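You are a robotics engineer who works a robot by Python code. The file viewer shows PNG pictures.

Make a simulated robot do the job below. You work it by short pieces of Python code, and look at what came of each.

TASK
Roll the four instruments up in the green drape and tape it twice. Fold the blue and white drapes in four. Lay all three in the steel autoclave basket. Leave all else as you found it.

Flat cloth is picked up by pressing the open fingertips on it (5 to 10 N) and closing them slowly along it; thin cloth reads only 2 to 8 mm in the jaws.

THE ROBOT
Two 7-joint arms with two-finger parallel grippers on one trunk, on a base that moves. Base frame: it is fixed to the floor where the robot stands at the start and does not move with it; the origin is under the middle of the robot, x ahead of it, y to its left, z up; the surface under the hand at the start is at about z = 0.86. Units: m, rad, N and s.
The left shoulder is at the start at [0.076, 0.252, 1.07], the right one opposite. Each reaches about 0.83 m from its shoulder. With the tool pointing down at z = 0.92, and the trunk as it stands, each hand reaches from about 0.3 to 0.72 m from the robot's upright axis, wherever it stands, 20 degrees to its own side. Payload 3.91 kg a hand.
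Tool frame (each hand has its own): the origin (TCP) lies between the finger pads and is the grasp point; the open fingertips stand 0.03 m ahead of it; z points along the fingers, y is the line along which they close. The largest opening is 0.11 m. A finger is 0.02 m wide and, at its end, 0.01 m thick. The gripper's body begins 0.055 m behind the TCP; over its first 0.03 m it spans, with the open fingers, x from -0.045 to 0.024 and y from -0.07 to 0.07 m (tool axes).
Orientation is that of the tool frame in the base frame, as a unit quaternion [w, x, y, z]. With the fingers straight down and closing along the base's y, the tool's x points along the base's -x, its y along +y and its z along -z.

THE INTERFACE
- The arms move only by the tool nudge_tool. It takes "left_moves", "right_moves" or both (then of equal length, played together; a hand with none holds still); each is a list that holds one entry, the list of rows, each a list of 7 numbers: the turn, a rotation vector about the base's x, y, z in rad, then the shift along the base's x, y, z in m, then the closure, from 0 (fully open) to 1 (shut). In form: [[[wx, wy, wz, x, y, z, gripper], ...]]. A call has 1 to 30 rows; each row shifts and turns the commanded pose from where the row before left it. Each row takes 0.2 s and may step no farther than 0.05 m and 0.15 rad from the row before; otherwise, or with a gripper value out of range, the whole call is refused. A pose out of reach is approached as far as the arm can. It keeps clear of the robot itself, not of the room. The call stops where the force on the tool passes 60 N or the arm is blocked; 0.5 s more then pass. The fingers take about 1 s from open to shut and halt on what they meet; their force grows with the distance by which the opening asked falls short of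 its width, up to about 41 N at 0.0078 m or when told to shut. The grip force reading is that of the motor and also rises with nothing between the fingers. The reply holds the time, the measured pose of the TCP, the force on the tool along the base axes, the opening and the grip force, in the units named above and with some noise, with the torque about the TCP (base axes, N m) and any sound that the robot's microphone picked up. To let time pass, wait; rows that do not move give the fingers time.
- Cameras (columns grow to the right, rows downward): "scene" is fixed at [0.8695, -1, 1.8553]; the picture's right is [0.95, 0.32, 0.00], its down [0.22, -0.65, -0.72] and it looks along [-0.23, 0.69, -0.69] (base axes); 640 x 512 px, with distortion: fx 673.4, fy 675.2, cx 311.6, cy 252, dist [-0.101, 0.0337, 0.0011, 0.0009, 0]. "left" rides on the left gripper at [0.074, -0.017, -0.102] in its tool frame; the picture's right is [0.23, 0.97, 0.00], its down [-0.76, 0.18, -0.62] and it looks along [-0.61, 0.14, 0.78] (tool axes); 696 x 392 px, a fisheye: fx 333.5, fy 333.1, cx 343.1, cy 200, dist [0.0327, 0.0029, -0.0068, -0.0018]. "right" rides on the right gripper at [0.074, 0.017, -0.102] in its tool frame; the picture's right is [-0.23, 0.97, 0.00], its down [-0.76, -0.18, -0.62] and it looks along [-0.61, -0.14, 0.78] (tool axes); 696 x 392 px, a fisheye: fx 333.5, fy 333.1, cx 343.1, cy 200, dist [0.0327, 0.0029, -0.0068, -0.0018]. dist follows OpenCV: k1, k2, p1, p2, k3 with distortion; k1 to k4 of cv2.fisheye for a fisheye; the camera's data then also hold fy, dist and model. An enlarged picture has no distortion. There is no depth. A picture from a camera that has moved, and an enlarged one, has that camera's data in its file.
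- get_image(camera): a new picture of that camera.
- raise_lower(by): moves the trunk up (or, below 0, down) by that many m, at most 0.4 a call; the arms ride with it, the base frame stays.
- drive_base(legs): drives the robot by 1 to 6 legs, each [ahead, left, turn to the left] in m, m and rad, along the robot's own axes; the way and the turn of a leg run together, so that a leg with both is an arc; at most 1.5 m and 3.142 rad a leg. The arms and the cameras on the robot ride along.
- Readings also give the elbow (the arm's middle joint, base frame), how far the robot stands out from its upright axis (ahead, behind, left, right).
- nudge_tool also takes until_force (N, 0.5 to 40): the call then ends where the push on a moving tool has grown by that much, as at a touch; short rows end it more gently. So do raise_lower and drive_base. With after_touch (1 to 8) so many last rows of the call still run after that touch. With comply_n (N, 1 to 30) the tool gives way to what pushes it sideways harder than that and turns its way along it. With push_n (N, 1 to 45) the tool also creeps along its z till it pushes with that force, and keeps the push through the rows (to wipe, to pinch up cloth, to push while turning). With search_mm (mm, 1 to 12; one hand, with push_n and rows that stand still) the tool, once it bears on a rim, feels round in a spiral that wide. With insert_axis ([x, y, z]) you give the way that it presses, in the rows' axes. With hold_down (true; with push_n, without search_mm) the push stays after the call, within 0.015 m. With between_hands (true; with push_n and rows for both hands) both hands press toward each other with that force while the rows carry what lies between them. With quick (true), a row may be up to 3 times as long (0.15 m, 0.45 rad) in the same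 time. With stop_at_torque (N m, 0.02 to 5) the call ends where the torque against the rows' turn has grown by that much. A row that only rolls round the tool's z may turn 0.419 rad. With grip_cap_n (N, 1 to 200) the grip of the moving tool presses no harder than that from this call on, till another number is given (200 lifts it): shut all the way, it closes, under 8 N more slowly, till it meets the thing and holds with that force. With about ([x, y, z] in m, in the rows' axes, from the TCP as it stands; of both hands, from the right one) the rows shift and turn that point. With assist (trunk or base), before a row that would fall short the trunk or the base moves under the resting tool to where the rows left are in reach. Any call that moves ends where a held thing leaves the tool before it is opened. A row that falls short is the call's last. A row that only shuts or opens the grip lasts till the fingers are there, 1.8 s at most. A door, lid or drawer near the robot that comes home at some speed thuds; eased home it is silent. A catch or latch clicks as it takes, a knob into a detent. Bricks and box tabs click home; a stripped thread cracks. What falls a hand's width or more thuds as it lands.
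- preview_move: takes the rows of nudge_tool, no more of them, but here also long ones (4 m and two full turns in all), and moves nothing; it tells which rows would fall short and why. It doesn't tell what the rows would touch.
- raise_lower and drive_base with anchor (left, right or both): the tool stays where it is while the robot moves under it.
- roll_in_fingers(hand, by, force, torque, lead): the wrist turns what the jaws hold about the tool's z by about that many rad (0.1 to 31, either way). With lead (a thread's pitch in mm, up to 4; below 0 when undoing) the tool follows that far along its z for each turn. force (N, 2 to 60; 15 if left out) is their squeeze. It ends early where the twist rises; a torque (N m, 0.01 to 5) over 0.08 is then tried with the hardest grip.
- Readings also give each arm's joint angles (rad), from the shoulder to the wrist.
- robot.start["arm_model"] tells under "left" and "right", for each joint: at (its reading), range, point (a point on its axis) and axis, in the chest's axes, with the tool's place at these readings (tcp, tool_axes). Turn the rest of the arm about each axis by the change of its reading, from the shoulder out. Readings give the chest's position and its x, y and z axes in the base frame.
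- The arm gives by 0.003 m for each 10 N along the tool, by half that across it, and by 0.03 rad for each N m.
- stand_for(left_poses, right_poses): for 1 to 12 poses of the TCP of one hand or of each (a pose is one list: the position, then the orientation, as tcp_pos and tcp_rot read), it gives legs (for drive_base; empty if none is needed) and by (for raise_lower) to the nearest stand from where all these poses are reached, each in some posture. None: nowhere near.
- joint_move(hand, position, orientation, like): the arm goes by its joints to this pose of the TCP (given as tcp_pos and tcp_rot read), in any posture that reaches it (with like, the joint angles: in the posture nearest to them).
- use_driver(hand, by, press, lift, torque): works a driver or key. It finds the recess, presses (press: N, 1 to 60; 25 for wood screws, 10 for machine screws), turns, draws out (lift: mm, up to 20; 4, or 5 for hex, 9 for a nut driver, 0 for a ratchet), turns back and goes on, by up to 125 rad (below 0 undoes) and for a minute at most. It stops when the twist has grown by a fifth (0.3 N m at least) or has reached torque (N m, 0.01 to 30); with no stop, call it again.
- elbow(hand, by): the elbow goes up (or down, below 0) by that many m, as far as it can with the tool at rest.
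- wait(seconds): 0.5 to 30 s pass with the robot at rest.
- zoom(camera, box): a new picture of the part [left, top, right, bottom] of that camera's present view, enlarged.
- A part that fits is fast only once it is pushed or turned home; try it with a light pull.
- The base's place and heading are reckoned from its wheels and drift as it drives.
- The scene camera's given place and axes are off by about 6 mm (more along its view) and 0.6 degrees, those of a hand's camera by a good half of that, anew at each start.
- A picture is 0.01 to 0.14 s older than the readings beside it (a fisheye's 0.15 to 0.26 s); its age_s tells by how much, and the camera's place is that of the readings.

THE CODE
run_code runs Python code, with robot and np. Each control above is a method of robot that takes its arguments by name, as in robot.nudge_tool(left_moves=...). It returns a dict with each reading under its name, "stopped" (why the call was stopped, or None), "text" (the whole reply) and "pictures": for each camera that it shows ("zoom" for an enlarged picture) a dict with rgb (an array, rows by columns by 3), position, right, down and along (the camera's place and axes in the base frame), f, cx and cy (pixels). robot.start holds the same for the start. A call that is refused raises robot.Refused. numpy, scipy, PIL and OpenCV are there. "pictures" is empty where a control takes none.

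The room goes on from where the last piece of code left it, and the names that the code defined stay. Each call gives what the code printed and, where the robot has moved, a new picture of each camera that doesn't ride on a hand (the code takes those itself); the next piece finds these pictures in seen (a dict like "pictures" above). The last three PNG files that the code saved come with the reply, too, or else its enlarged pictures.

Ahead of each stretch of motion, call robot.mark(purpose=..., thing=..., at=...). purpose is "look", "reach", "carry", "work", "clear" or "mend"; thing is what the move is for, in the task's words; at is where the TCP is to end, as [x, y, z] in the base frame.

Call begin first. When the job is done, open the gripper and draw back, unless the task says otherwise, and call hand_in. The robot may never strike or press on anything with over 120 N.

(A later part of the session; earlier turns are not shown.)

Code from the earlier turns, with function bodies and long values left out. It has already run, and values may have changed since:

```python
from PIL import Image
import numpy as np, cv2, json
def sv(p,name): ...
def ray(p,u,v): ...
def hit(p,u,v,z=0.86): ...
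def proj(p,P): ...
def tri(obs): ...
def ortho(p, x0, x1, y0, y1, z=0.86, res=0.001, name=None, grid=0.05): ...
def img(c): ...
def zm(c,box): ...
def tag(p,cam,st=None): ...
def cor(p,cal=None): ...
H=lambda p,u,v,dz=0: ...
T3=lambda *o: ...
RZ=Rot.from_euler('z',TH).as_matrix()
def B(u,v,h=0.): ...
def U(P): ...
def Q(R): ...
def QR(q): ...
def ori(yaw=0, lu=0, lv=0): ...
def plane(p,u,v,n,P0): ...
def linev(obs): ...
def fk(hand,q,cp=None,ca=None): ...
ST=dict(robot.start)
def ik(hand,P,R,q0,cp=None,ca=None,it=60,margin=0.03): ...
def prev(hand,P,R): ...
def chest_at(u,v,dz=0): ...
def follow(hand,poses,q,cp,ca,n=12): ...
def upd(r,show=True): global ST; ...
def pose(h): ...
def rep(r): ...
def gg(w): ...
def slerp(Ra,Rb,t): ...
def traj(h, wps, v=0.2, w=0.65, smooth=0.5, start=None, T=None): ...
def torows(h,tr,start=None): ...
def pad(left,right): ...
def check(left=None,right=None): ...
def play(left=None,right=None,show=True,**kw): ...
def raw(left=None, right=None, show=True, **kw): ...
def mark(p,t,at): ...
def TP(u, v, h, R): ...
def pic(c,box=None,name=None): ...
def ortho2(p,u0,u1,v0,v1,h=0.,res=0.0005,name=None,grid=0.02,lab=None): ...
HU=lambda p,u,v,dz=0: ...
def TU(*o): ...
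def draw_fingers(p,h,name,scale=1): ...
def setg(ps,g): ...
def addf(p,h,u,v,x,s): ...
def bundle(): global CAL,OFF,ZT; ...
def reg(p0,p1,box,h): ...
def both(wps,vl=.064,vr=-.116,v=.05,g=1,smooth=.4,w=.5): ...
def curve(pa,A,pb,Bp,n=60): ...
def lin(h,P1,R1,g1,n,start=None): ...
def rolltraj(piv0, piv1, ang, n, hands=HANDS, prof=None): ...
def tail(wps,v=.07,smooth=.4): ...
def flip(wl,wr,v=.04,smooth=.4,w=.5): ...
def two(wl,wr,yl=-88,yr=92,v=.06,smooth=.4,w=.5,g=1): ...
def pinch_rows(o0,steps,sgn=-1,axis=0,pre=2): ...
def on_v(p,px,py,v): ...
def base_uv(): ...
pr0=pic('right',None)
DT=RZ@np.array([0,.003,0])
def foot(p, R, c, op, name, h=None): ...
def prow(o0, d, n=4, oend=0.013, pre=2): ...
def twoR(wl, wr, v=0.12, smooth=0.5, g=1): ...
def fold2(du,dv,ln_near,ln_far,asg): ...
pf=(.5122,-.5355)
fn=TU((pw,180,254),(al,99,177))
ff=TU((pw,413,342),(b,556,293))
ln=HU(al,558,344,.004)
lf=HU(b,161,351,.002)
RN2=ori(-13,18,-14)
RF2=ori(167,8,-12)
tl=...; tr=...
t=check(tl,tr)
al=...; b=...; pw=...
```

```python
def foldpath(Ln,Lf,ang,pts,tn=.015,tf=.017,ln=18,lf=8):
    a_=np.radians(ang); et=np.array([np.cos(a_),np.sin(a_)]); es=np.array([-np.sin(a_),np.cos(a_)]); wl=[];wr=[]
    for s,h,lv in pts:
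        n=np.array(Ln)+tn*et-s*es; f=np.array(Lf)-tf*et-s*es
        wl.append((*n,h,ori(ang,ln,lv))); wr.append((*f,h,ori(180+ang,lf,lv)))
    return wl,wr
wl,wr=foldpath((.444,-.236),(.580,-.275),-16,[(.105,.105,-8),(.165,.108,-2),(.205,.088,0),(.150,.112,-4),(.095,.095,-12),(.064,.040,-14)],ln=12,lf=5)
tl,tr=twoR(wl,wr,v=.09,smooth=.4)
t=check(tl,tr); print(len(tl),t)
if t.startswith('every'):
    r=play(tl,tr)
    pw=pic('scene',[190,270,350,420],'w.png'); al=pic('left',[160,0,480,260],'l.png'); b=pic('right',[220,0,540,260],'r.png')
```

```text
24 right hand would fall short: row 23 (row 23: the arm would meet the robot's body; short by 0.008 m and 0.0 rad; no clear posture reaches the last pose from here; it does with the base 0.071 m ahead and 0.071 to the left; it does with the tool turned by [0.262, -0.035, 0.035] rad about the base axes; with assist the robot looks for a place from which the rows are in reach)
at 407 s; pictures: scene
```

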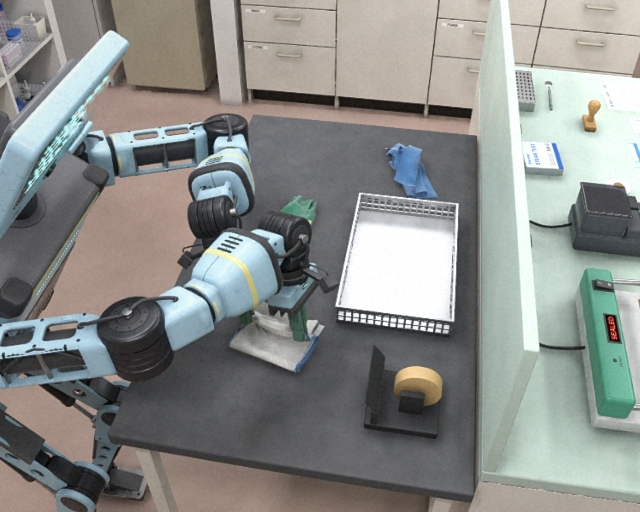

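```python
pts=[(.105,.105,-8),(.165,.108,-2),(.205,.088,0),(.150,.112,-4),(.095,.095,-10),(.064,.040,-12)]
wl,_=foldpath((.444,-.236),(.580,-.275),-16,pts,ln=16,lf=8)
_,wr=foldpath((.444,-.236),(.580,-.275),-16,[(s,h,lv*.3) for s,h,lv in pts],ln=16,lf=8)
tl,tr=twoR(wl,wr,v=.09,smooth=.4)
t=check(tl,tr); print(len(tl),t)
if t.startswith('every'):
    r=play(tl,tr)
    pw=pic('scene',[190,270,350,420],'w.png'); al=pic('left',[160,0,480,260],'l.png'); b=pic('right',[220,0,540,260],'r.png')
```

```text
23 every row is in reach
t 412.2 stopped: None
  left uvh [ 0.4322 -0.2957  0.0684] tip [ 0.4405 -0.302   0.0403] z [ 0.28 -0.21 -0.94] F [-0.7  0.7 -0.9] open 0.002 gf 24.9 q [ 2.06  0.62 -1.4   2.07  1.34 -1.46  1.14]
  right uvh [ 0.5422 -0.3292  0.07  ] tip [ 0.5462 -0.3311  0.0404] z [ 0.13 -0.06 -0.99] F [-0.3 -0.1  0.4] open 0.0026 gf 25.4 q [ 2.21 -0.07 -1.57  1.03  1.5  -1.61 -1.76]
  | left joints allow a turn about the tool's z of: [3.142, -1.92]
  | right joints allow a turn about the tool's z of: [4.712, -1.222]
  | stops so far: 1, the hardest at 64 N
at 412 s; pictures: scene, w.png, l.png, r.png
```

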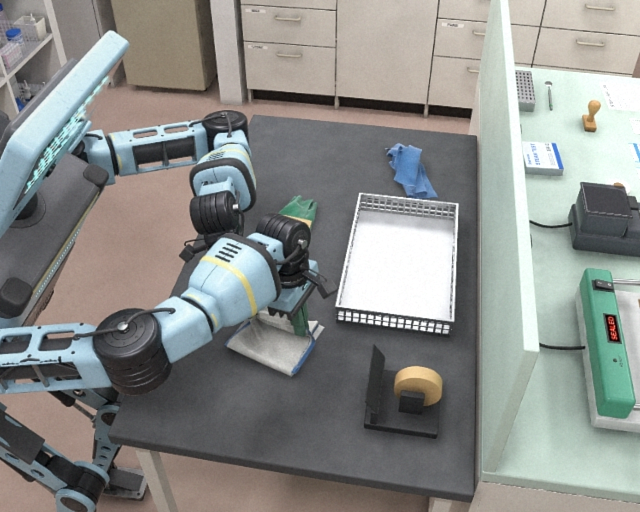

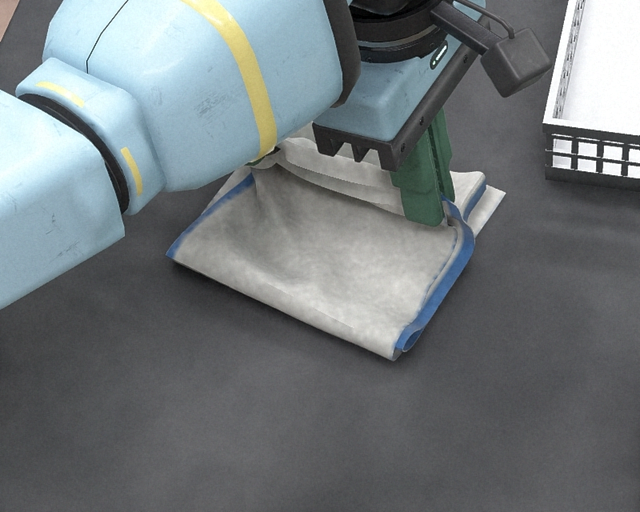

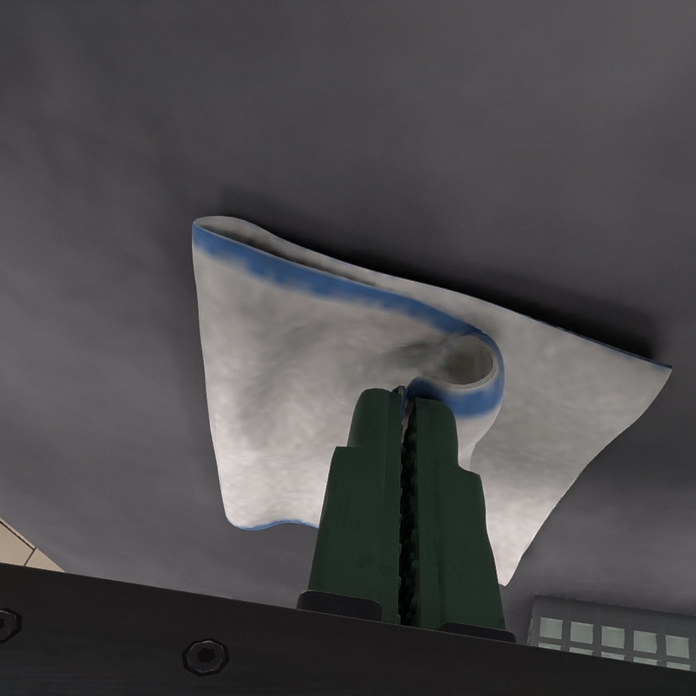

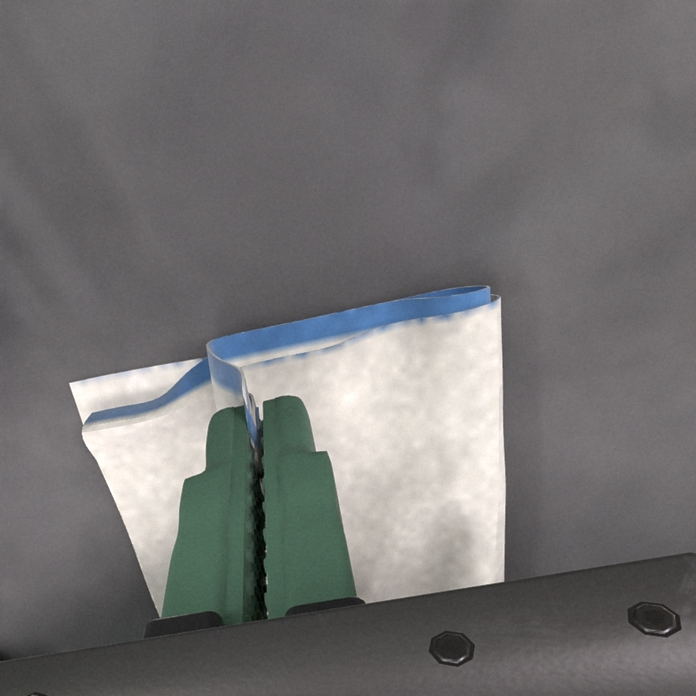

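```python
fn=TU((pw,166,253),(al,193,222)); ff=TU((pw,394,360),(b,501,297)); print(fn,ff)
ln=HU(al,671,369,.004); lf=HU(b,69,383,.002); print(ln,lf,HU(pw,507,191,.002))
print('near lower length',np.linalg.norm((fn[0]-ln)[:2]),'far lower length',np.linalg.norm((ff[0]-lf)[:2]))
```

```text
(array([ 0.4029, -0.3567,  0.0108]), array([0.0008, 0.0008])) (array([ 0.5402, -0.4036,  0.0081]), array([0.0016, 0.0016]))
[ 0.4464 -0.2352  0.004 ] [ 0.5787 -0.278   0.002 ] [ 0.5811 -0.2733  0.002 ]
near lower length 0.12901295438930055 far lower length 0.1313350163280903
at 412 s; pictures: none, as the robot has not moved
```

```python
Ln,Lf=(.446,-.236),(.580,-.276)
wl,_=foldpath(Ln,Lf,-18,[(.058,.036,-10),(.022,.030,-4),(-.004,.034,0),(-.02,.09,0)],ln=16,lf=8)
_,wr=foldpath(Ln,Lf,-18,[(.054,.036,0),(.020,.030,9),(-.004,.036,14),(-.01,.09,16)],ln=16,lf=9)
g1=gg(.018)
tl=traj('left',[(TP(*w[:3],w[3]),w[3],g1,vv) for w,vv in zip(wl,(.012,.05,.05,.1))],smooth=.3)
tr=traj('right',[(TP(*w[:3],w[3]),w[3],g1,vv) for w,vv in zip(wr,(.010,.05,.05,.1))],smooth=.3,T=len(tl)*.2)
tl=[(p,r_,g1) for p,r_,g in tl]; tr=[(p,r_,g1) for p,r_,g in tr]
t=check(tl,tr); print(len(tl),len(tr),t)
if t.startswith('every'):
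    mark('clear','white drape',tl[-1][0])
    r=play(tl,tr)
    pw=pic('scene',[190,270,350,420],'w.png'); al=pic('left',[100,0,440,260],'l.png'); b=pic('right',[260,0,600,260],'r.png')
```

```text
14 14 every row is in reach
t 415.5 stopped: None
  left uvh [ 0.4584 -0.221   0.1188] tip [ 0.4664 -0.2209  0.0899] z [ 0.27  0.   -0.96] F [-0.1  0.  -0.9] open 0.018 gf 0.0 q [ 2.22  0.69 -1.41  1.97  1.46 -1.67  0.96]
  right uvh [ 0.5623 -0.27    0.1193] tip [ 0.5669 -0.2621  0.0908] z [ 0.15  0.27 -0.95] F [-0.2 -0.3  0. ] open 0.0176 gf 0.0 q [ 2.2  -0.12 -1.38  0.89  1.53 -1.45 -1.83]
  | left joints allow a turn about the tool's z of: [3.84, -2.094]
  | right joints allow a turn about the tool's z of: [4.712, -1.047]
  | stops so far: 1, the hardest at 64 N
at 415 s; pictures: scene, w.png, l.png, r.png
```

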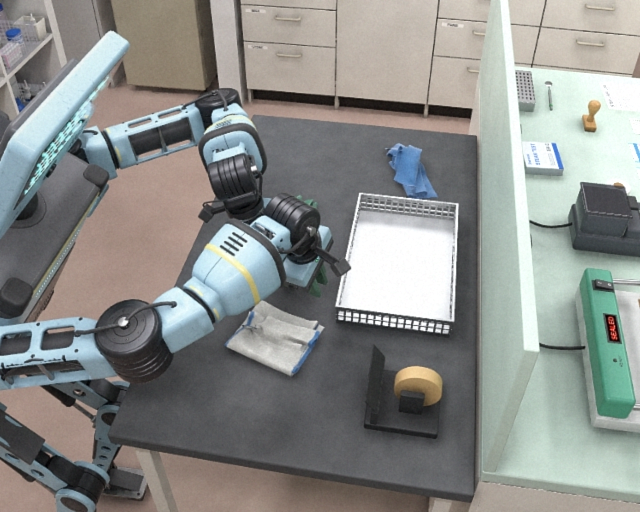

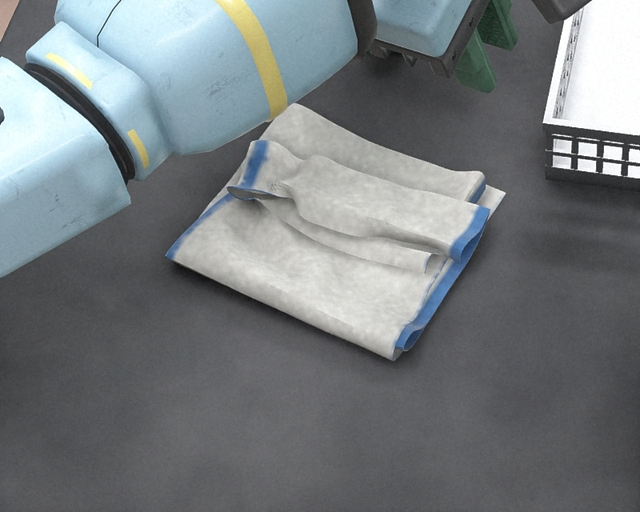

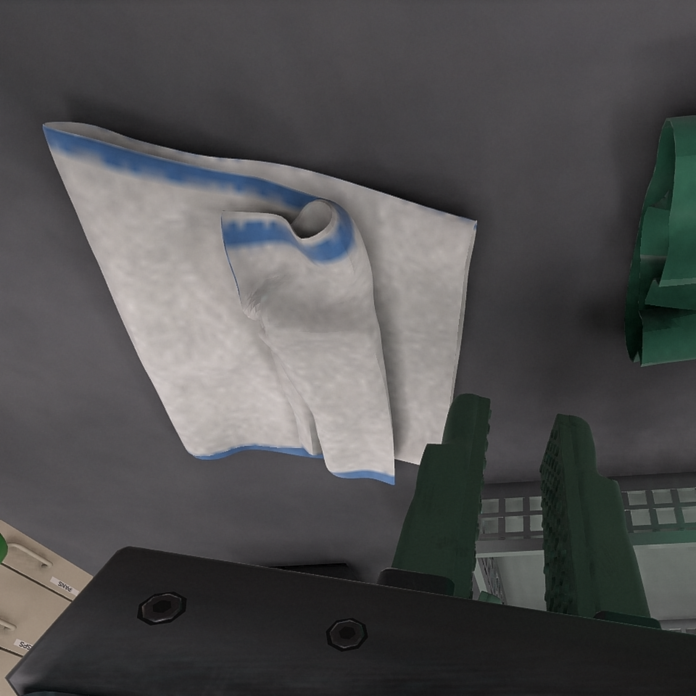

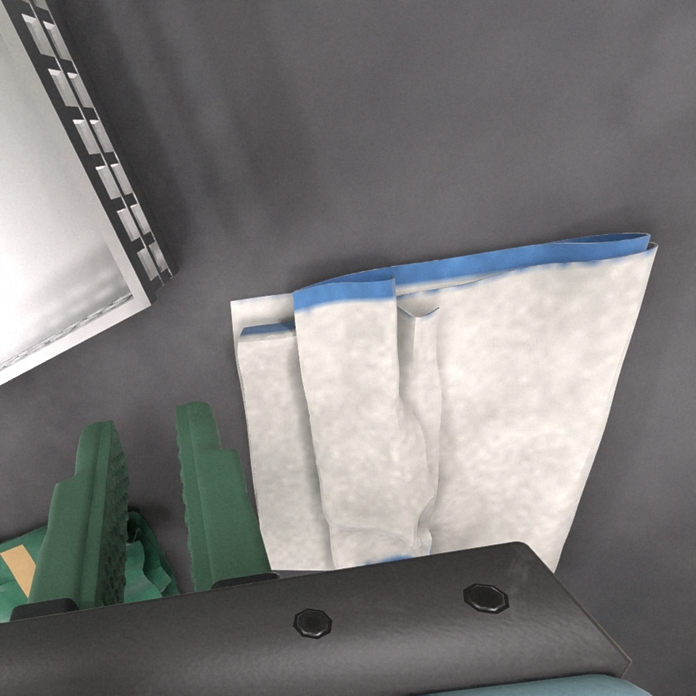

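```python
a_=np.radians(-18); et=np.array([np.cos(a_),np.sin(a_)]); es=np.array([-np.sin(a_),np.cos(a_)])
def st(P): d=np.array(P[:2])-np.array(Ln); return np.round([-d@es,d@et,P[2]],4)
p2=pic('scene',[225,295,330,380],'w.png')
for nm,o in(('hem near tip',((pw,227,189),(al,221,212))),('C near',((pw,256,140),(al,345,212))),('hem far blue tip',((pw,457,261),(b,396,268))),('C far',((pw,490,209),(b,294,291))),('white hem far',((pw,427,273),(b,438,308))),('fold near',((pw,166,255),(al,43,126))),('fold far',((pw,394,360),(b,658,245)))):
    X,e=TU(*o); print(nm,X,st(X),e)
print('Ln',st(HU(al,477,222,.006)),'Lf',st(HU(b,230,301,.002)))
```

```text
hem near tip [ 0.4277 -0.3129  0.0196] [0.0788 0.0064 0.0196] [0.0002 0.0002]
C near [ 0.4333 -0.2736  0.0177] [ 0.0397 -0.0005  0.0177] [0.0016 0.0016]
hem far blue tip [ 0.5645 -0.3351  0.0104] [0.0576 0.1433 0.0104] [0.0012 0.0012]
C far [ 0.576  -0.3033  0.0205] [0.0238 0.1445 0.0205] [0.0004 0.0004]
white hem far [ 0.5473 -0.3444  0.0094] [0.0718 0.1298 0.0094] [0.0011 0.0011]
fold near [ 0.4035 -0.3572  0.0102] [ 0.1284 -0.0029  0.0102] [0.0002 0.0002]
fold far [ 0.54   -0.4027  0.0069] [0.1295 0.141  0.0069] [0.0016 0.0016]
Ln [-0.0019 -0.0026  0.006 ] Lf [-0.0031  0.1391  0.002 ]
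at 415 s; pictures: w.png
```

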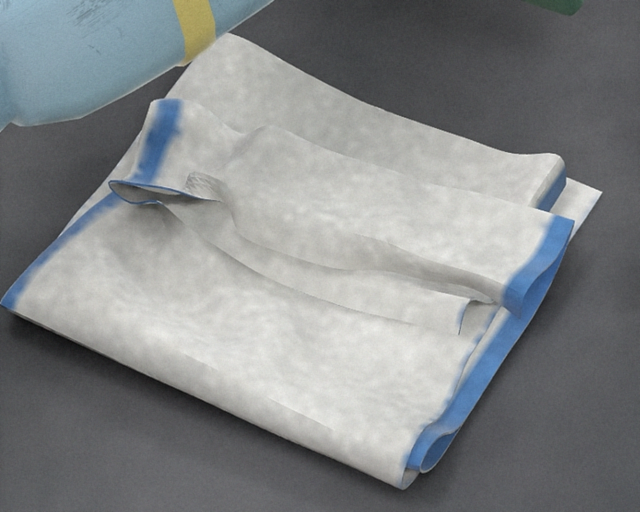

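```python
def stp(s,t,h): n=np.array(Ln)+t*et-s*es; return (n[0],n[1],h)
def oriC(ang,lt,ls,flipy=False):
    # lean given along the cloth's own axes
    a_=np.radians(ang); lu=lt*np.cos(a_)-ls*np.sin(a_); lv=lt*np.sin(a_)+ls*np.cos(a_)
    return ori(ang+(180 if flipy else 0),lu,lv)
RN=oriC(-18,11,2); RF=oriC(-18,3,2,True)
tl=traj('left',[(TP(*stp(.098,.018,.06),RN),RN,1,.12),(TP(*stp(.098,.018,.014),RN),RN,1,.06)],smooth=.4)
tr=traj('right',[(TP(*stp(.093,.124,.06),RF),RF,1,.12),(TP(*stp(.093,.124,.011),RF),RF,1,.06)],smooth=.4,T=len(tl)*.2)
t=check(tl,tr); print(len(tl),len(tr),t)
t2=check(tl+traj('left',[(TP(*stp(.048,.018,.008),RN),RN,gg(.1))],start=tl[-1]),tr+traj('right',[(TP(*stp(.043,.124,.005),RF),RF,gg(.1))],start=tr[-1])); print(t2)
if t.startswith('every') and t2.startswith('every'):
    mark('mend','white drape',tr[-1][0])
    r=play(tl,tr,show=False)
    r=raw(left=[[0,0,0,0,0,0,1.0]]*4,right=[[0,0,0,0,0,0,1.0]]*4,push_n=3)
    pw=pic('scene',[215,290,335,385],'w.png'); al=pic('left',[220,0,520,260],'l.png'); b=pic('right',[180,0,480,260],'r.png')
```

```text
11 11 every row is in reach
every row is in reach
t 419.3 stopped: None
  left uvh [ 0.4287 -0.3344  0.0378] tip [ 0.4345 -0.3354  0.0084] z [ 0.19 -0.03 -0.98] F [-0.4 -0.  -0.6] open 0.0 gf 26.7 q [ 2.09  0.4  -1.5   1.91  1.36 -1.58  1.18]
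  right uvh [ 0.5337 -0.3628  0.036 ] tip [ 0.5355 -0.362   0.0061] z [ 0.06  0.02 -1.  ] F [-0.4 -0.4  0.2] open 0.0 gf 30.3 q [ 2.12  0.08 -1.53  1.19  1.52 -1.56 -1.73]
  | left joints allow a turn about the tool's z of: [2.967, -1.92]
  | right joints allow a turn about the tool's z of: [4.712, -1.222]
  | stops so far: 1, the hardest at 64 N
at 419 s; pictures: scene, w.png, l.png, r.png
```

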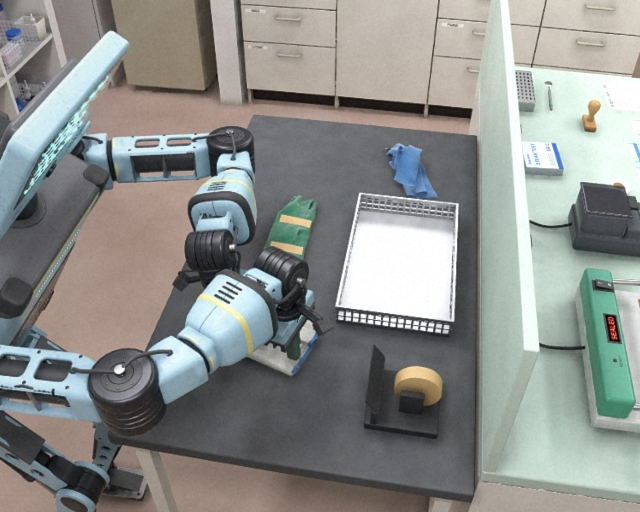

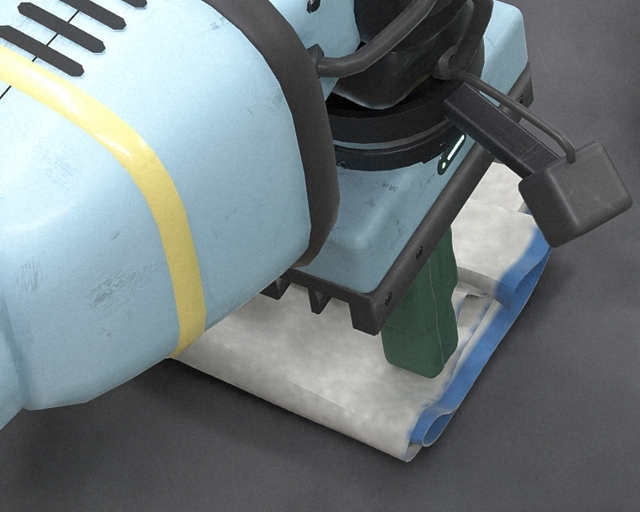

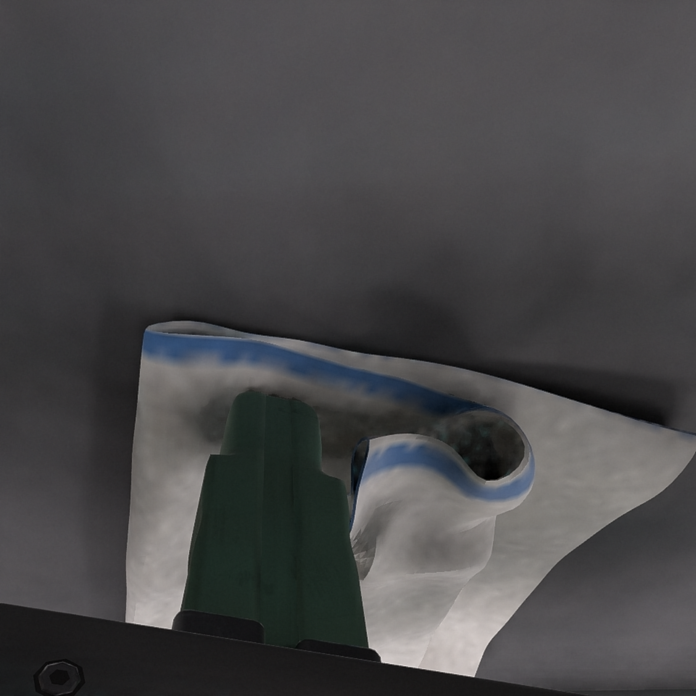

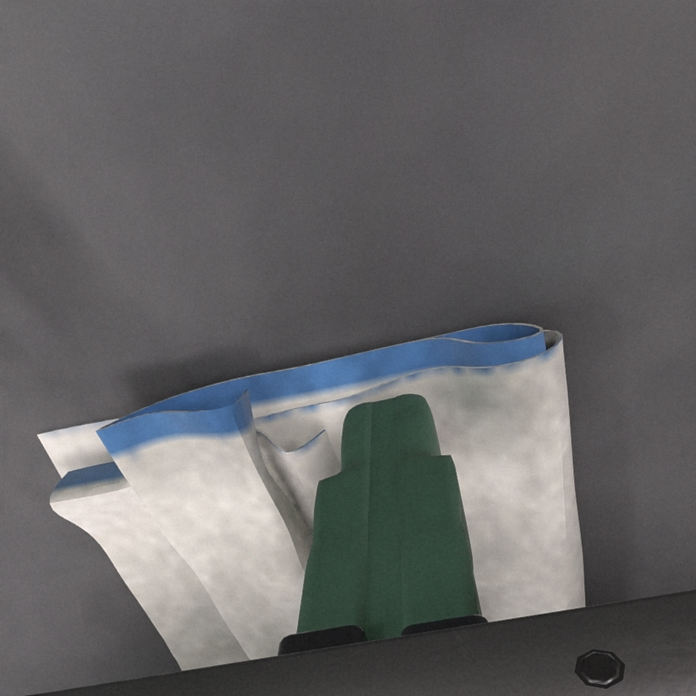

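```python
def irow(d,o1=.102,n=10,pre=3):
    d=np.array(d,float); rows=[[0,0,0,0,0,0,1.0] for _ in range(pre)]; o=0
    for s in np.linspace(.014,o1,n):
        rows.append([0,0,0,*(d*(s-o)/2),gg(s)]); o=s
    return rows
d3=(es[0],es[1],0)
r=raw(left=irow(d3),right=irow(d3),push_n=3)
pw=pic('scene',[215,280,345,385],'w.png'); al=pic('left',[160,0,540,260],'l.png'); b=pic('right',[160,0,540,260],'r.png')
```

```text
t 422.4 stopped: None
  left uvh [ 0.4438 -0.2874  0.036 ] tip [ 0.4496 -0.2886  0.0066] z [ 0.19 -0.04 -0.98] F [-0.3 -0.5  1.6] open 0.1014 gf 0.0 q [ 2.07  0.54 -1.49  1.94  1.37 -1.57  1.08]
  right uvh [ 0.5489 -0.3147  0.034 ] tip [ 0.5507 -0.3141  0.0041] z [ 0.06  0.02 -1.  ] F [-0.7 -1.   3.4] open 0.1021 gf 0.7 q [ 2.12 -0.12 -1.52  0.9   1.5  -1.56 -1.82]
  | left joints allow a turn about the tool's z of: [2.967, -1.92]
  | right joints allow a turn about the tool's z of: [4.887, -1.047]
  | stops so far: 1, the hardest at 64 N
at 423 s; pictures: scene, w.png, l.png, r.png
```

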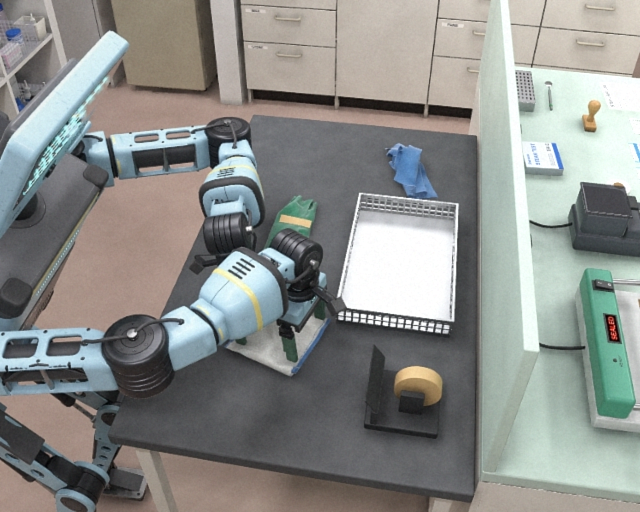

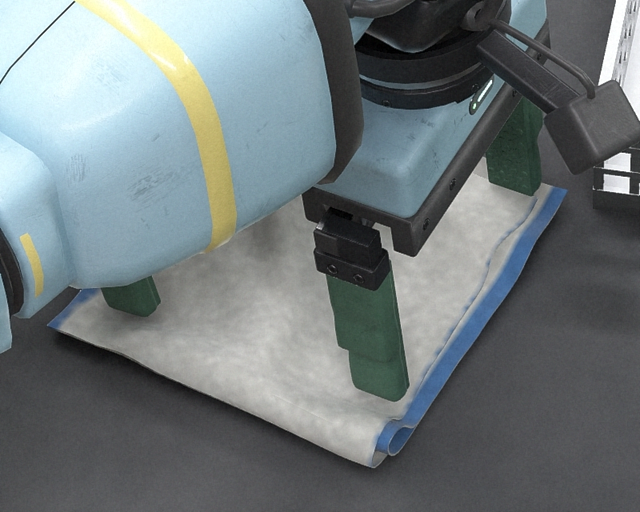

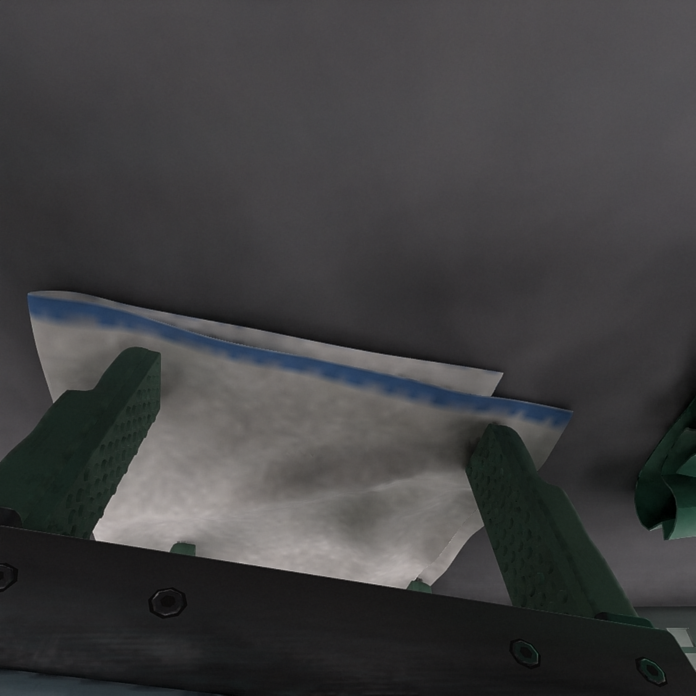

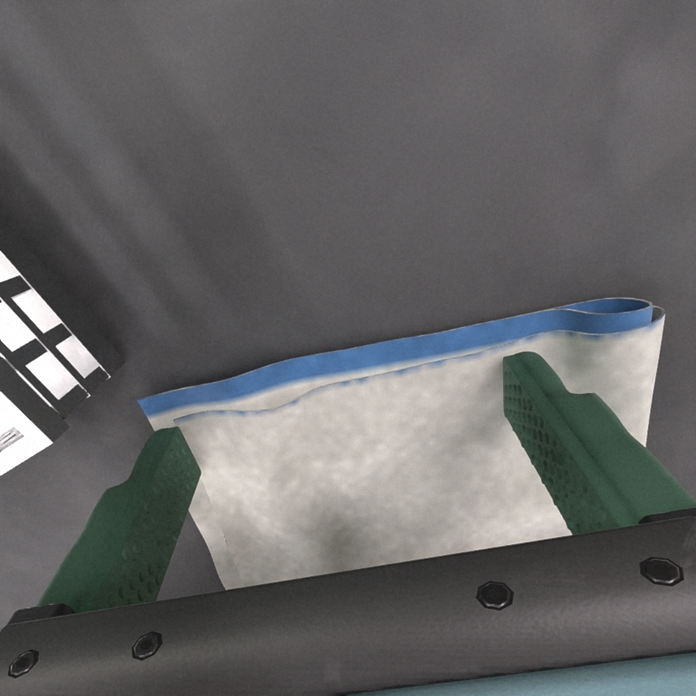

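```python
RN0=oriC(-18,11,2); RF0=oriC(-18,3,2,True)
Pl=U(pose('left')[0]); Pr=U(pose('right')[0])
RLn=ori(-89,0); RRn=ori(100,8)
tl=traj('left',[(TP(.4496,-.2886,.05,RN0),RN0,gg(.10),.08),(TP(.44,-.23,.12,ori(-50,5)),ori(-50,5),gg(.06)),(TP(.47,-.19,.14,RLn),RLn,gg(.03))],v=.12,w=.7,smooth=.4)
tr=traj('right',[(TP(.5507,-.3141,.05,RF0),RF0,gg(.10),.08),(TP(.55,-.37,.12,ori(135,6)),ori(135,6),gg(.06)),(TP(.54,-.44,.14,RRn),RRn,gg(.03))],v=.12,w=.7,smooth=.4,T=len(tl)*.2)
t=check(tl,tr); print(len(tl),len(tr),t)
if t.startswith('every'):
    mark('clear','white drape',tl[-1][0])
    r=play(tl,tr)
    pw=pic('scene',[215,280,345,385],'w.png'); pl=pic('left',None,'l.png'); pr=pic('right',None,'r.png')
```

```text
14 14 every row is in reach
t 425.8 stopped: None
  left uvh [ 0.4711 -0.1883  0.169 ] tip [ 0.4713 -0.1883  0.139 ] z [ 0.01  0.   -1.  ] F [-0.1  0.  -0.9] open 0.0306 gf 0.1 q [ 2.36  0.66 -1.45  1.68  1.78 -1.8  -0.5 ]
  right uvh [ 0.5361 -0.4394  0.1694] tip [ 0.5404 -0.4393  0.1397] z [ 0.14  0.   -0.99] F [-0.2 -0.3  0.1] open 0.031 gf 0.1 q [ 2.31  0.26 -1.41  1.32  1.58 -1.74 -0.68]
  | left joints allow a turn about the tool's z of: [2.443, -3.491]
  | right joints allow a turn about the tool's z of: [3.665, -2.269]
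  | stops so far: 1, the hardest at 64 N
at 426 s; pictures: scene, w.png, l.png, r.png
```

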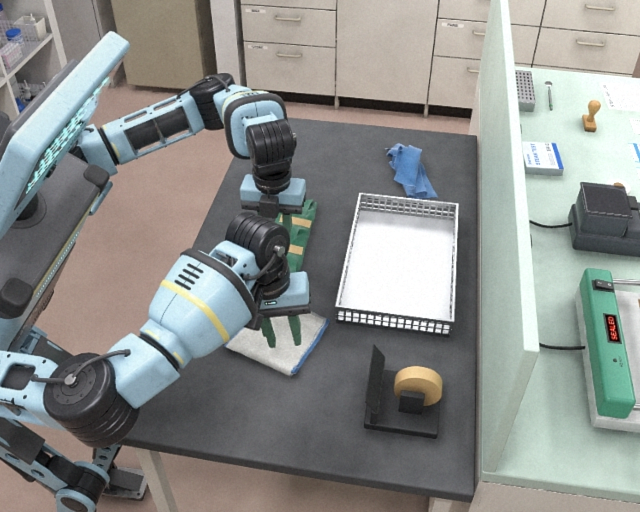

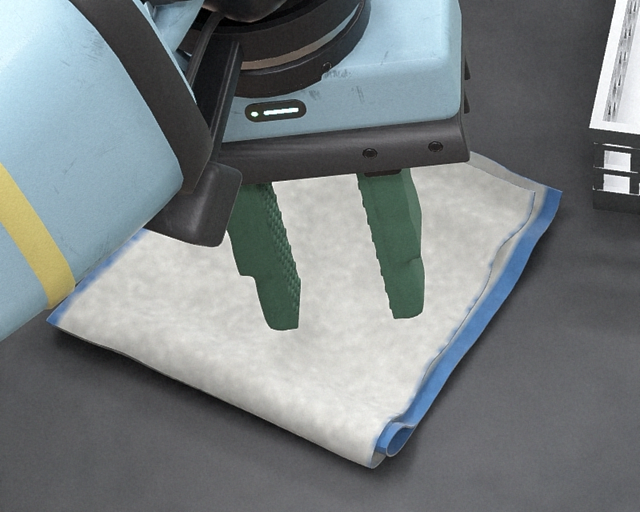

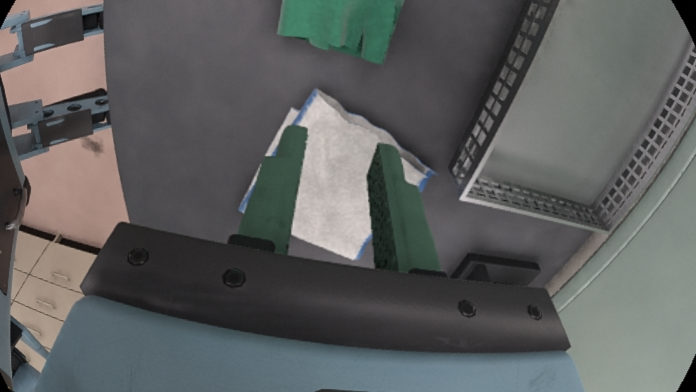

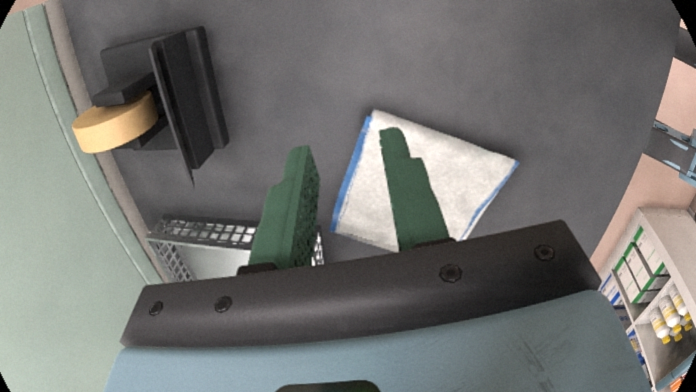

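```python
Image.fromarray(np.asarray(pr0['rgb']).astype(np.uint8)[0:230,500:696]).resize((784,920),Image.BICUBIC).save('k.png')
print('right knee',TU((pf,350,135),(pr0,574,30)))
print('foot heel',HU(pf,263,325,-.857+.01),HU(pf,392,360,-.857+.01))
for v in(-.53,-.55): print('leg',on_v(pf,380,322,v),on_v(pf,452,335,v))
ps=pic('scene',[60,380,260,512],'f.png'); pb=pic('scene',[375,133,450,205],'b.png')
```

```text
Traceback (most recent call last):
  File "code198", line 2, in <module>
    print('right knee',TU((pf,350,135),(pr0,574,30)))
                       ~~^^^^^^^^^^^^^^^^^^^^^^^^^^^
  File "code13", line 20, in TU
    X,e=T3(*o); return U(X),np.round(e,4)
        ~~^^^^
  File "code7", line 4, in <lambda>
    T3=lambda *o: tri([(cor(p),u,v) for p,u,v in o])
                        ~~~^^^
  File "code5", line 14, in cor
    c=(cal or CAL)[p['cam']]; q=dict(p)
                   ~^^^^^^^
TypeError: tuple indices must be integers or slices, not str
at 426 s; pictures: k.png
```

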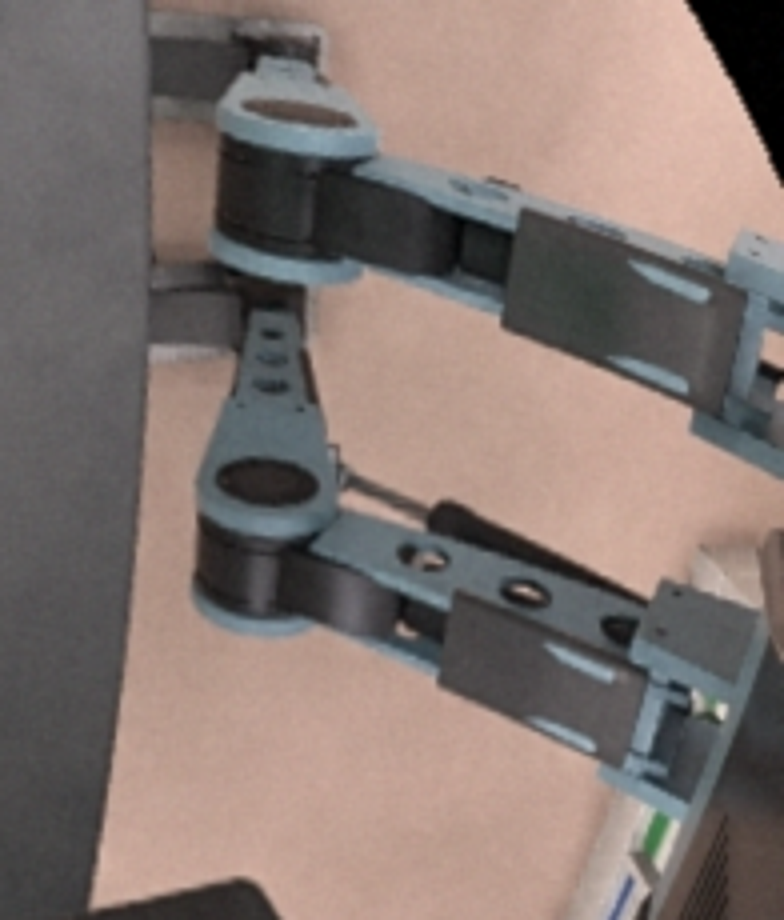

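```python
ps=pic('scene',None)
for nm,p in(('cabinets',(300,106)),('column',(225,104)),('grey cabinet',(165,91)),('shelf',(45,115))): print(nm,HU(ps,*p,-.857))
print(base_uv(),ST['stands out'])
pb=pic('scene',[375,133,450,205],'b.png')
for nm,p,hh in(('C1',(185,330),.02),('C2',(498,458),.002),('fold',(335,385),.02),('top',(298,87),.02),('top2',(386,121),.02)): print(nm,HU(pb,*p,hh),HU(pb,*p,hh+.015))
```

```text
cabinets [ 0.087   1.9287 -0.857 ]
column [-0.3129  1.8895 -0.857 ]
grey cabinet [-0.6825  1.9773 -0.857 ]
shelf [-1.248   1.6512 -0.857 ]
(np.float64(-0.05401647707768318), np.float64(-0.3762749928536235), np.float64(0.007888029396935892)) [0.64, 0.31, 0.5, 0.38]
C1 [0.6721 0.1942 0.02  ] [0.6728 0.1742 0.035 ]
C2 [0.7807 0.1642 0.002 ] [0.7797 0.145  0.017 ]
fold [0.7242 0.1718 0.02  ] [0.7242 0.1521 0.035 ]
top [0.6995 0.346  0.02  ] [0.6998 0.3236 0.035 ]
top2 [0.7321 0.3294 0.02  ] [0.7319 0.3073 0.035 ]
at 426 s; pictures: b.png
```

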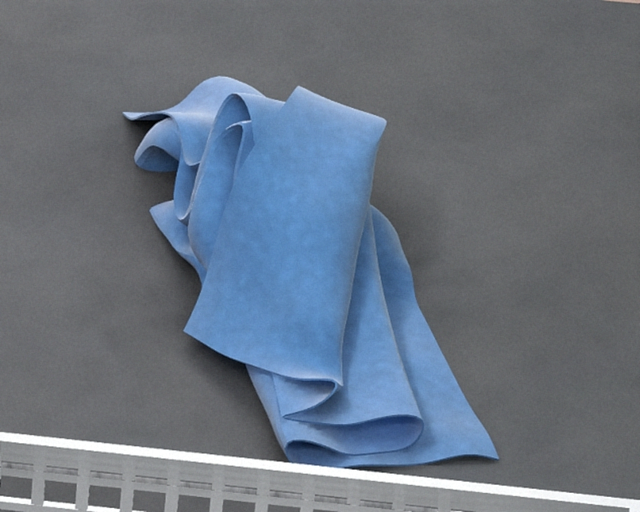

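```python
mark('reach','blue drape',B(.64,.22,.17))
r=upd(robot.drive_base(legs=[[.10,.655,0]]))
print(base_uv())
pr=pic('right',None,'r.png'); b=pic('right',[130,30,400,260],'r2.png'); pl=pic('left',None,'l.png')
```

```text
t 435.7 stopped: stopped in leg 1: the robot was blocked (the scanner: something stands in the base's way); the commanded pose is now the measured one
  left uvh [0.5726 0.4245 0.1684] tip [0.5729 0.4244 0.1384] z [ 0.01 -0.   -1.  ] F [-0.2  0.2 -0.9] open 0.0306 gf 0.0 q [ 2.35  0.66 -1.45  1.68  1.78 -1.8  -0.5 ]
  right uvh [0.6372 0.1733 0.1689] tip [0.6413 0.1734 0.1392] z [ 0.14  0.   -0.99] F [-0.2 -0.5  0.2] open 0.031 gf 0.2 q [ 2.31  0.26 -1.41  1.32  1.58 -1.74 -0.69]
  | stops so far: 2, the hardest at 64 N
  | stopped in leg 1: the robot was blocked (the scanner: something stands in the base's way); the commanded pose is now the measured one
(np.float64(0.04741456444281084), np.float64(0.24003820172853688), np.float64(-0.2785908681684752))
at 436 s; pictures: scene, r.png, r2.png, l.png
```

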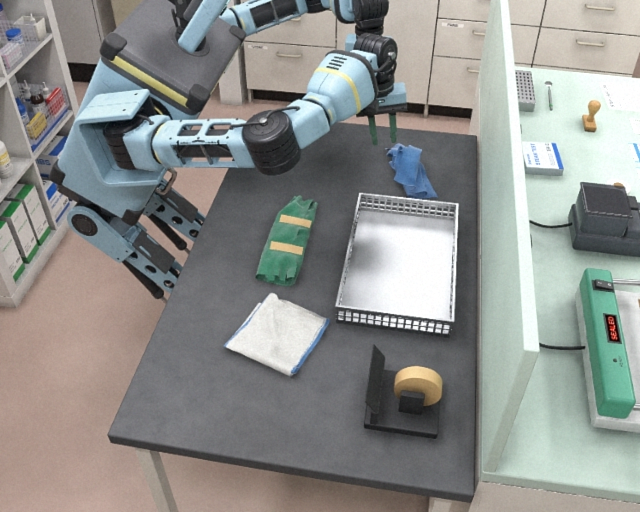

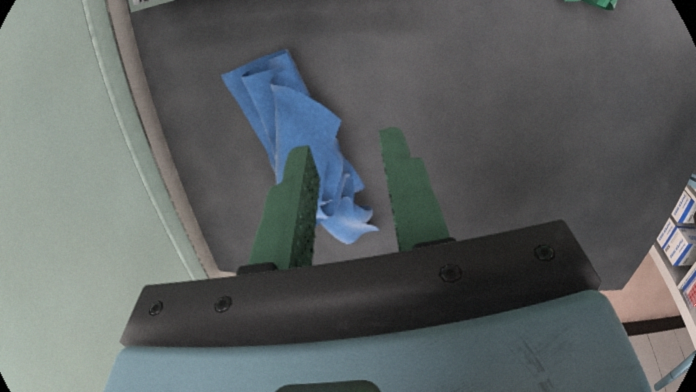

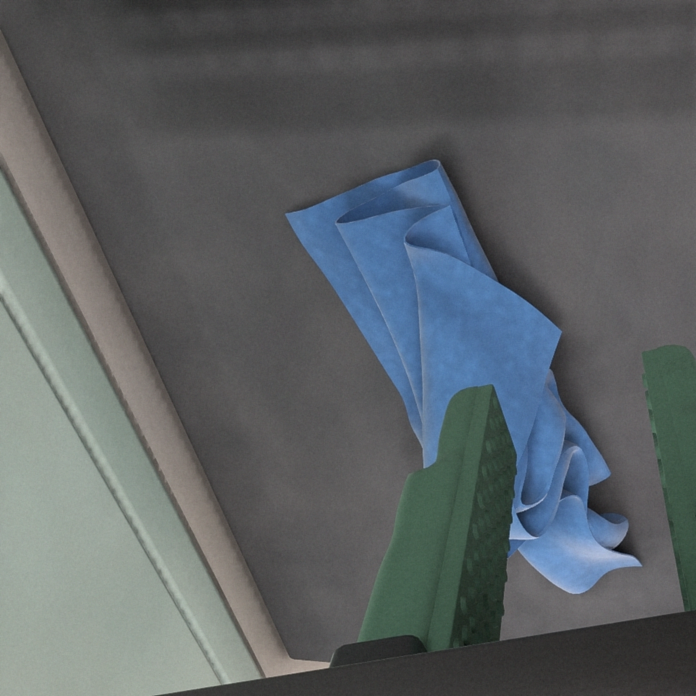

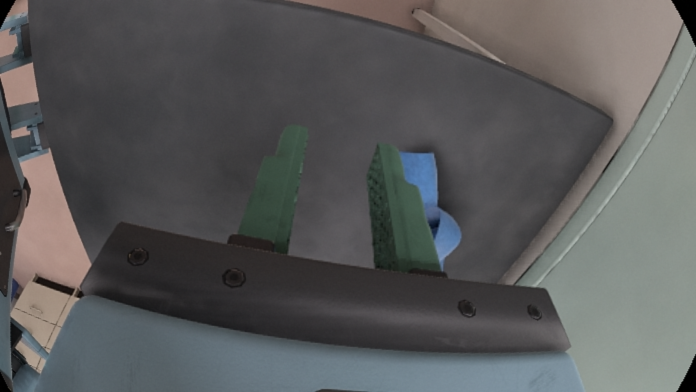

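```python
s=pic('scene',None,'s.png')
```

```text
at 436 s; pictures: s.png
```

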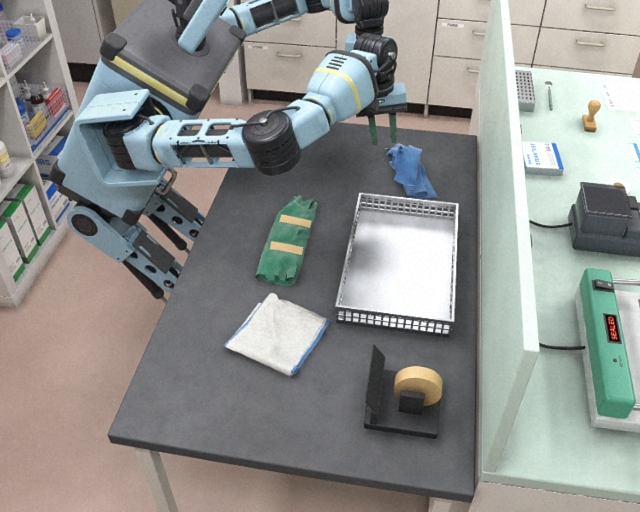

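```python
sv(pb,'pb.png'); sv(b,'b.png')
l0=pic('left',None,'l0.png')
print(TU((pb,185,330),(b,561,332)))
print(TU((pb,498,458),(b,285,214)))
print(TU((pb,335,385),(b,405,240)))
rep(ST)
print(base_uv())
```

```text
(array([ 0.6702,  0.2232, -0.0021]), array([0.0009, 0.0009]))
(array([ 0.7805,  0.1732, -0.0057]), array([0.0008, 0.0008]))
(array([0.7236, 0.1779, 0.0148]), array([0.0007, 0.0007]))
t 435.7 stopped: stopped in leg 1: the robot was blocked (the scanner: something stands in the base's way); the commanded pose is now the measured one
  left uvh [0.5726 0.4245 0.1684] tip [0.5729 0.4244 0.1384] z [ 0.01 -0.   -1.  ] F [-0.2  0.2 -0.9] open 0.0306 gf 0.0 q [ 2.35  0.66 -1.45  1.68  1.78 -1.8  -0.5 ]
  right uvh [0.6372 0.1733 0.1689] tip [0.6413 0.1734 0.1392] z [ 0.14  0.   -0.99] F [-0.2 -0.5  0.2] open 0.031 gf 0.2 q [ 2.31  0.26 -1.41  1.32  1.58 -1.74 -0.69]
(np.float64(0.04741456444281084), np.float64(0.24003820172853688), np.float64(-0.2785908681684752))
at 436 s; pictures: pb.png, b.png, l0.png
```

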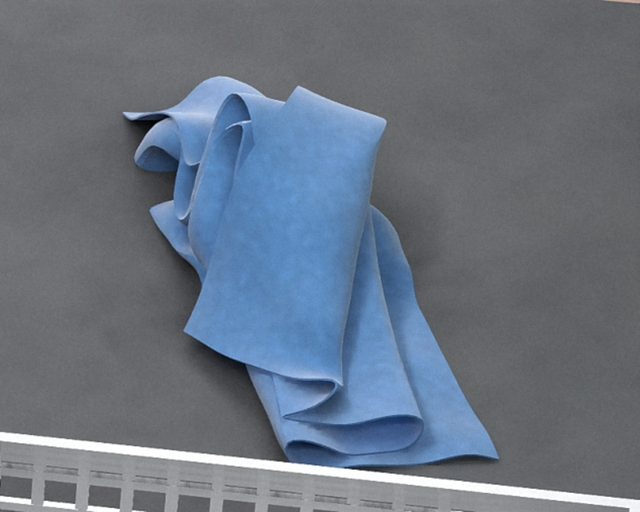

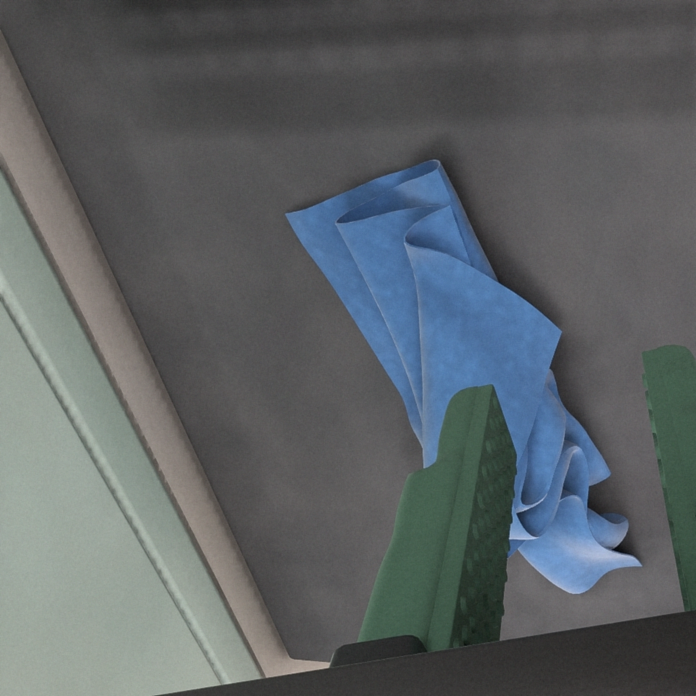

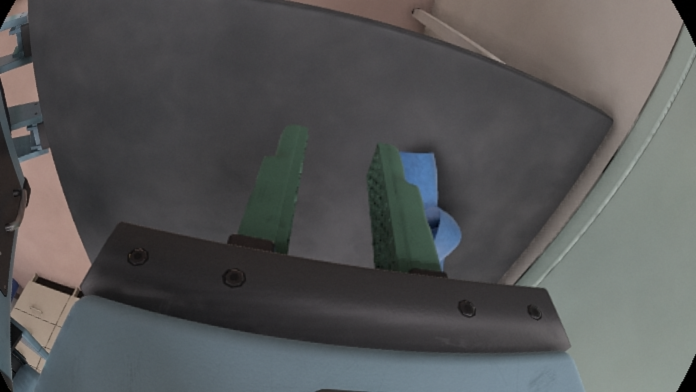

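```python
print('C2 scene',HU(pb,498,458,0.001),'right',HU(b,285,214,0.001))
for h in (0.0,0.005,0.01,0.02): print(h,'C1 scene',HU(pb,185,330,h),'right',HU(b,561,332,h))
print('far-left table corner, left cam',HU(l0,613,121,0))
z=pic('scene',[450,115,510,163],'z.png')
r0=pic('right',None,'r0.png')
```

```text
C2 scene [0.7807 0.1655 0.001 ] right [0.7757 0.1709 0.001 ]
0.0 C1 scene [0.6711 0.221  0.    ] right [0.669  0.2219 0.    ]
0.005 C1 scene [0.6713 0.2143 0.005 ] right [0.6681 0.2196 0.005 ]
0.01 C1 scene [0.6716 0.2076 0.01  ] right [0.6672 0.2172 0.01  ]
0.02 C1 scene [0.6721 0.1942 0.02  ] right [0.6654 0.2125 0.02  ]
far-left table corner, left cam [0.861  0.4634 0.    ]
at 436 s; pictures: z.png, r0.png
```

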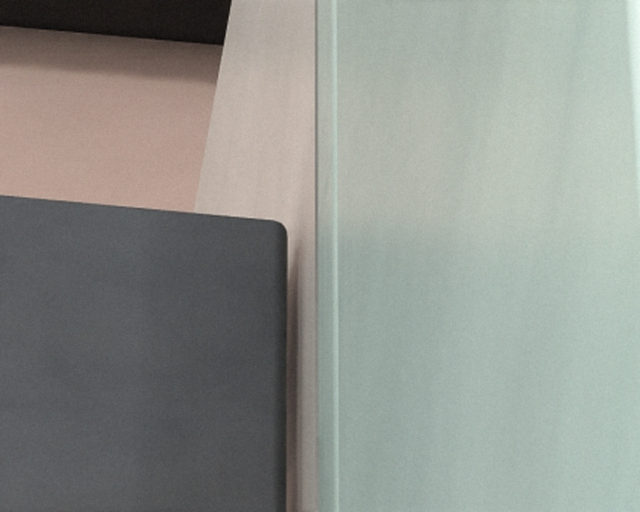

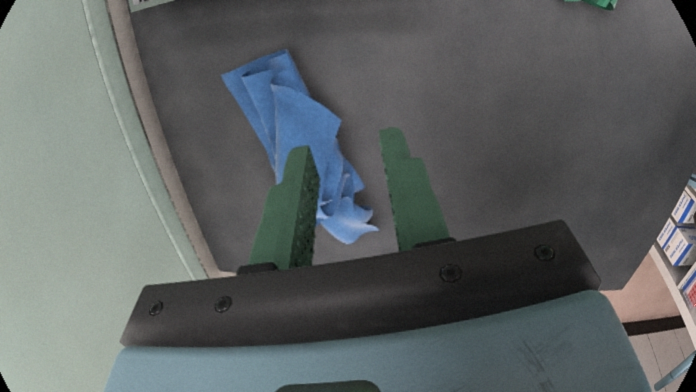

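```python
DT=DT+RZ@np.array([0.005,-0.0054,0])
b=pic('right',[255,60,385,190],'b.png')
pb2=pic('scene',[385,150,435,190],'pb2.png')
l1=pic('left',[330,100,560,330],'l1.png')
```

```text
at 436 s; pictures: b.png, pb2.png, l1.png
```

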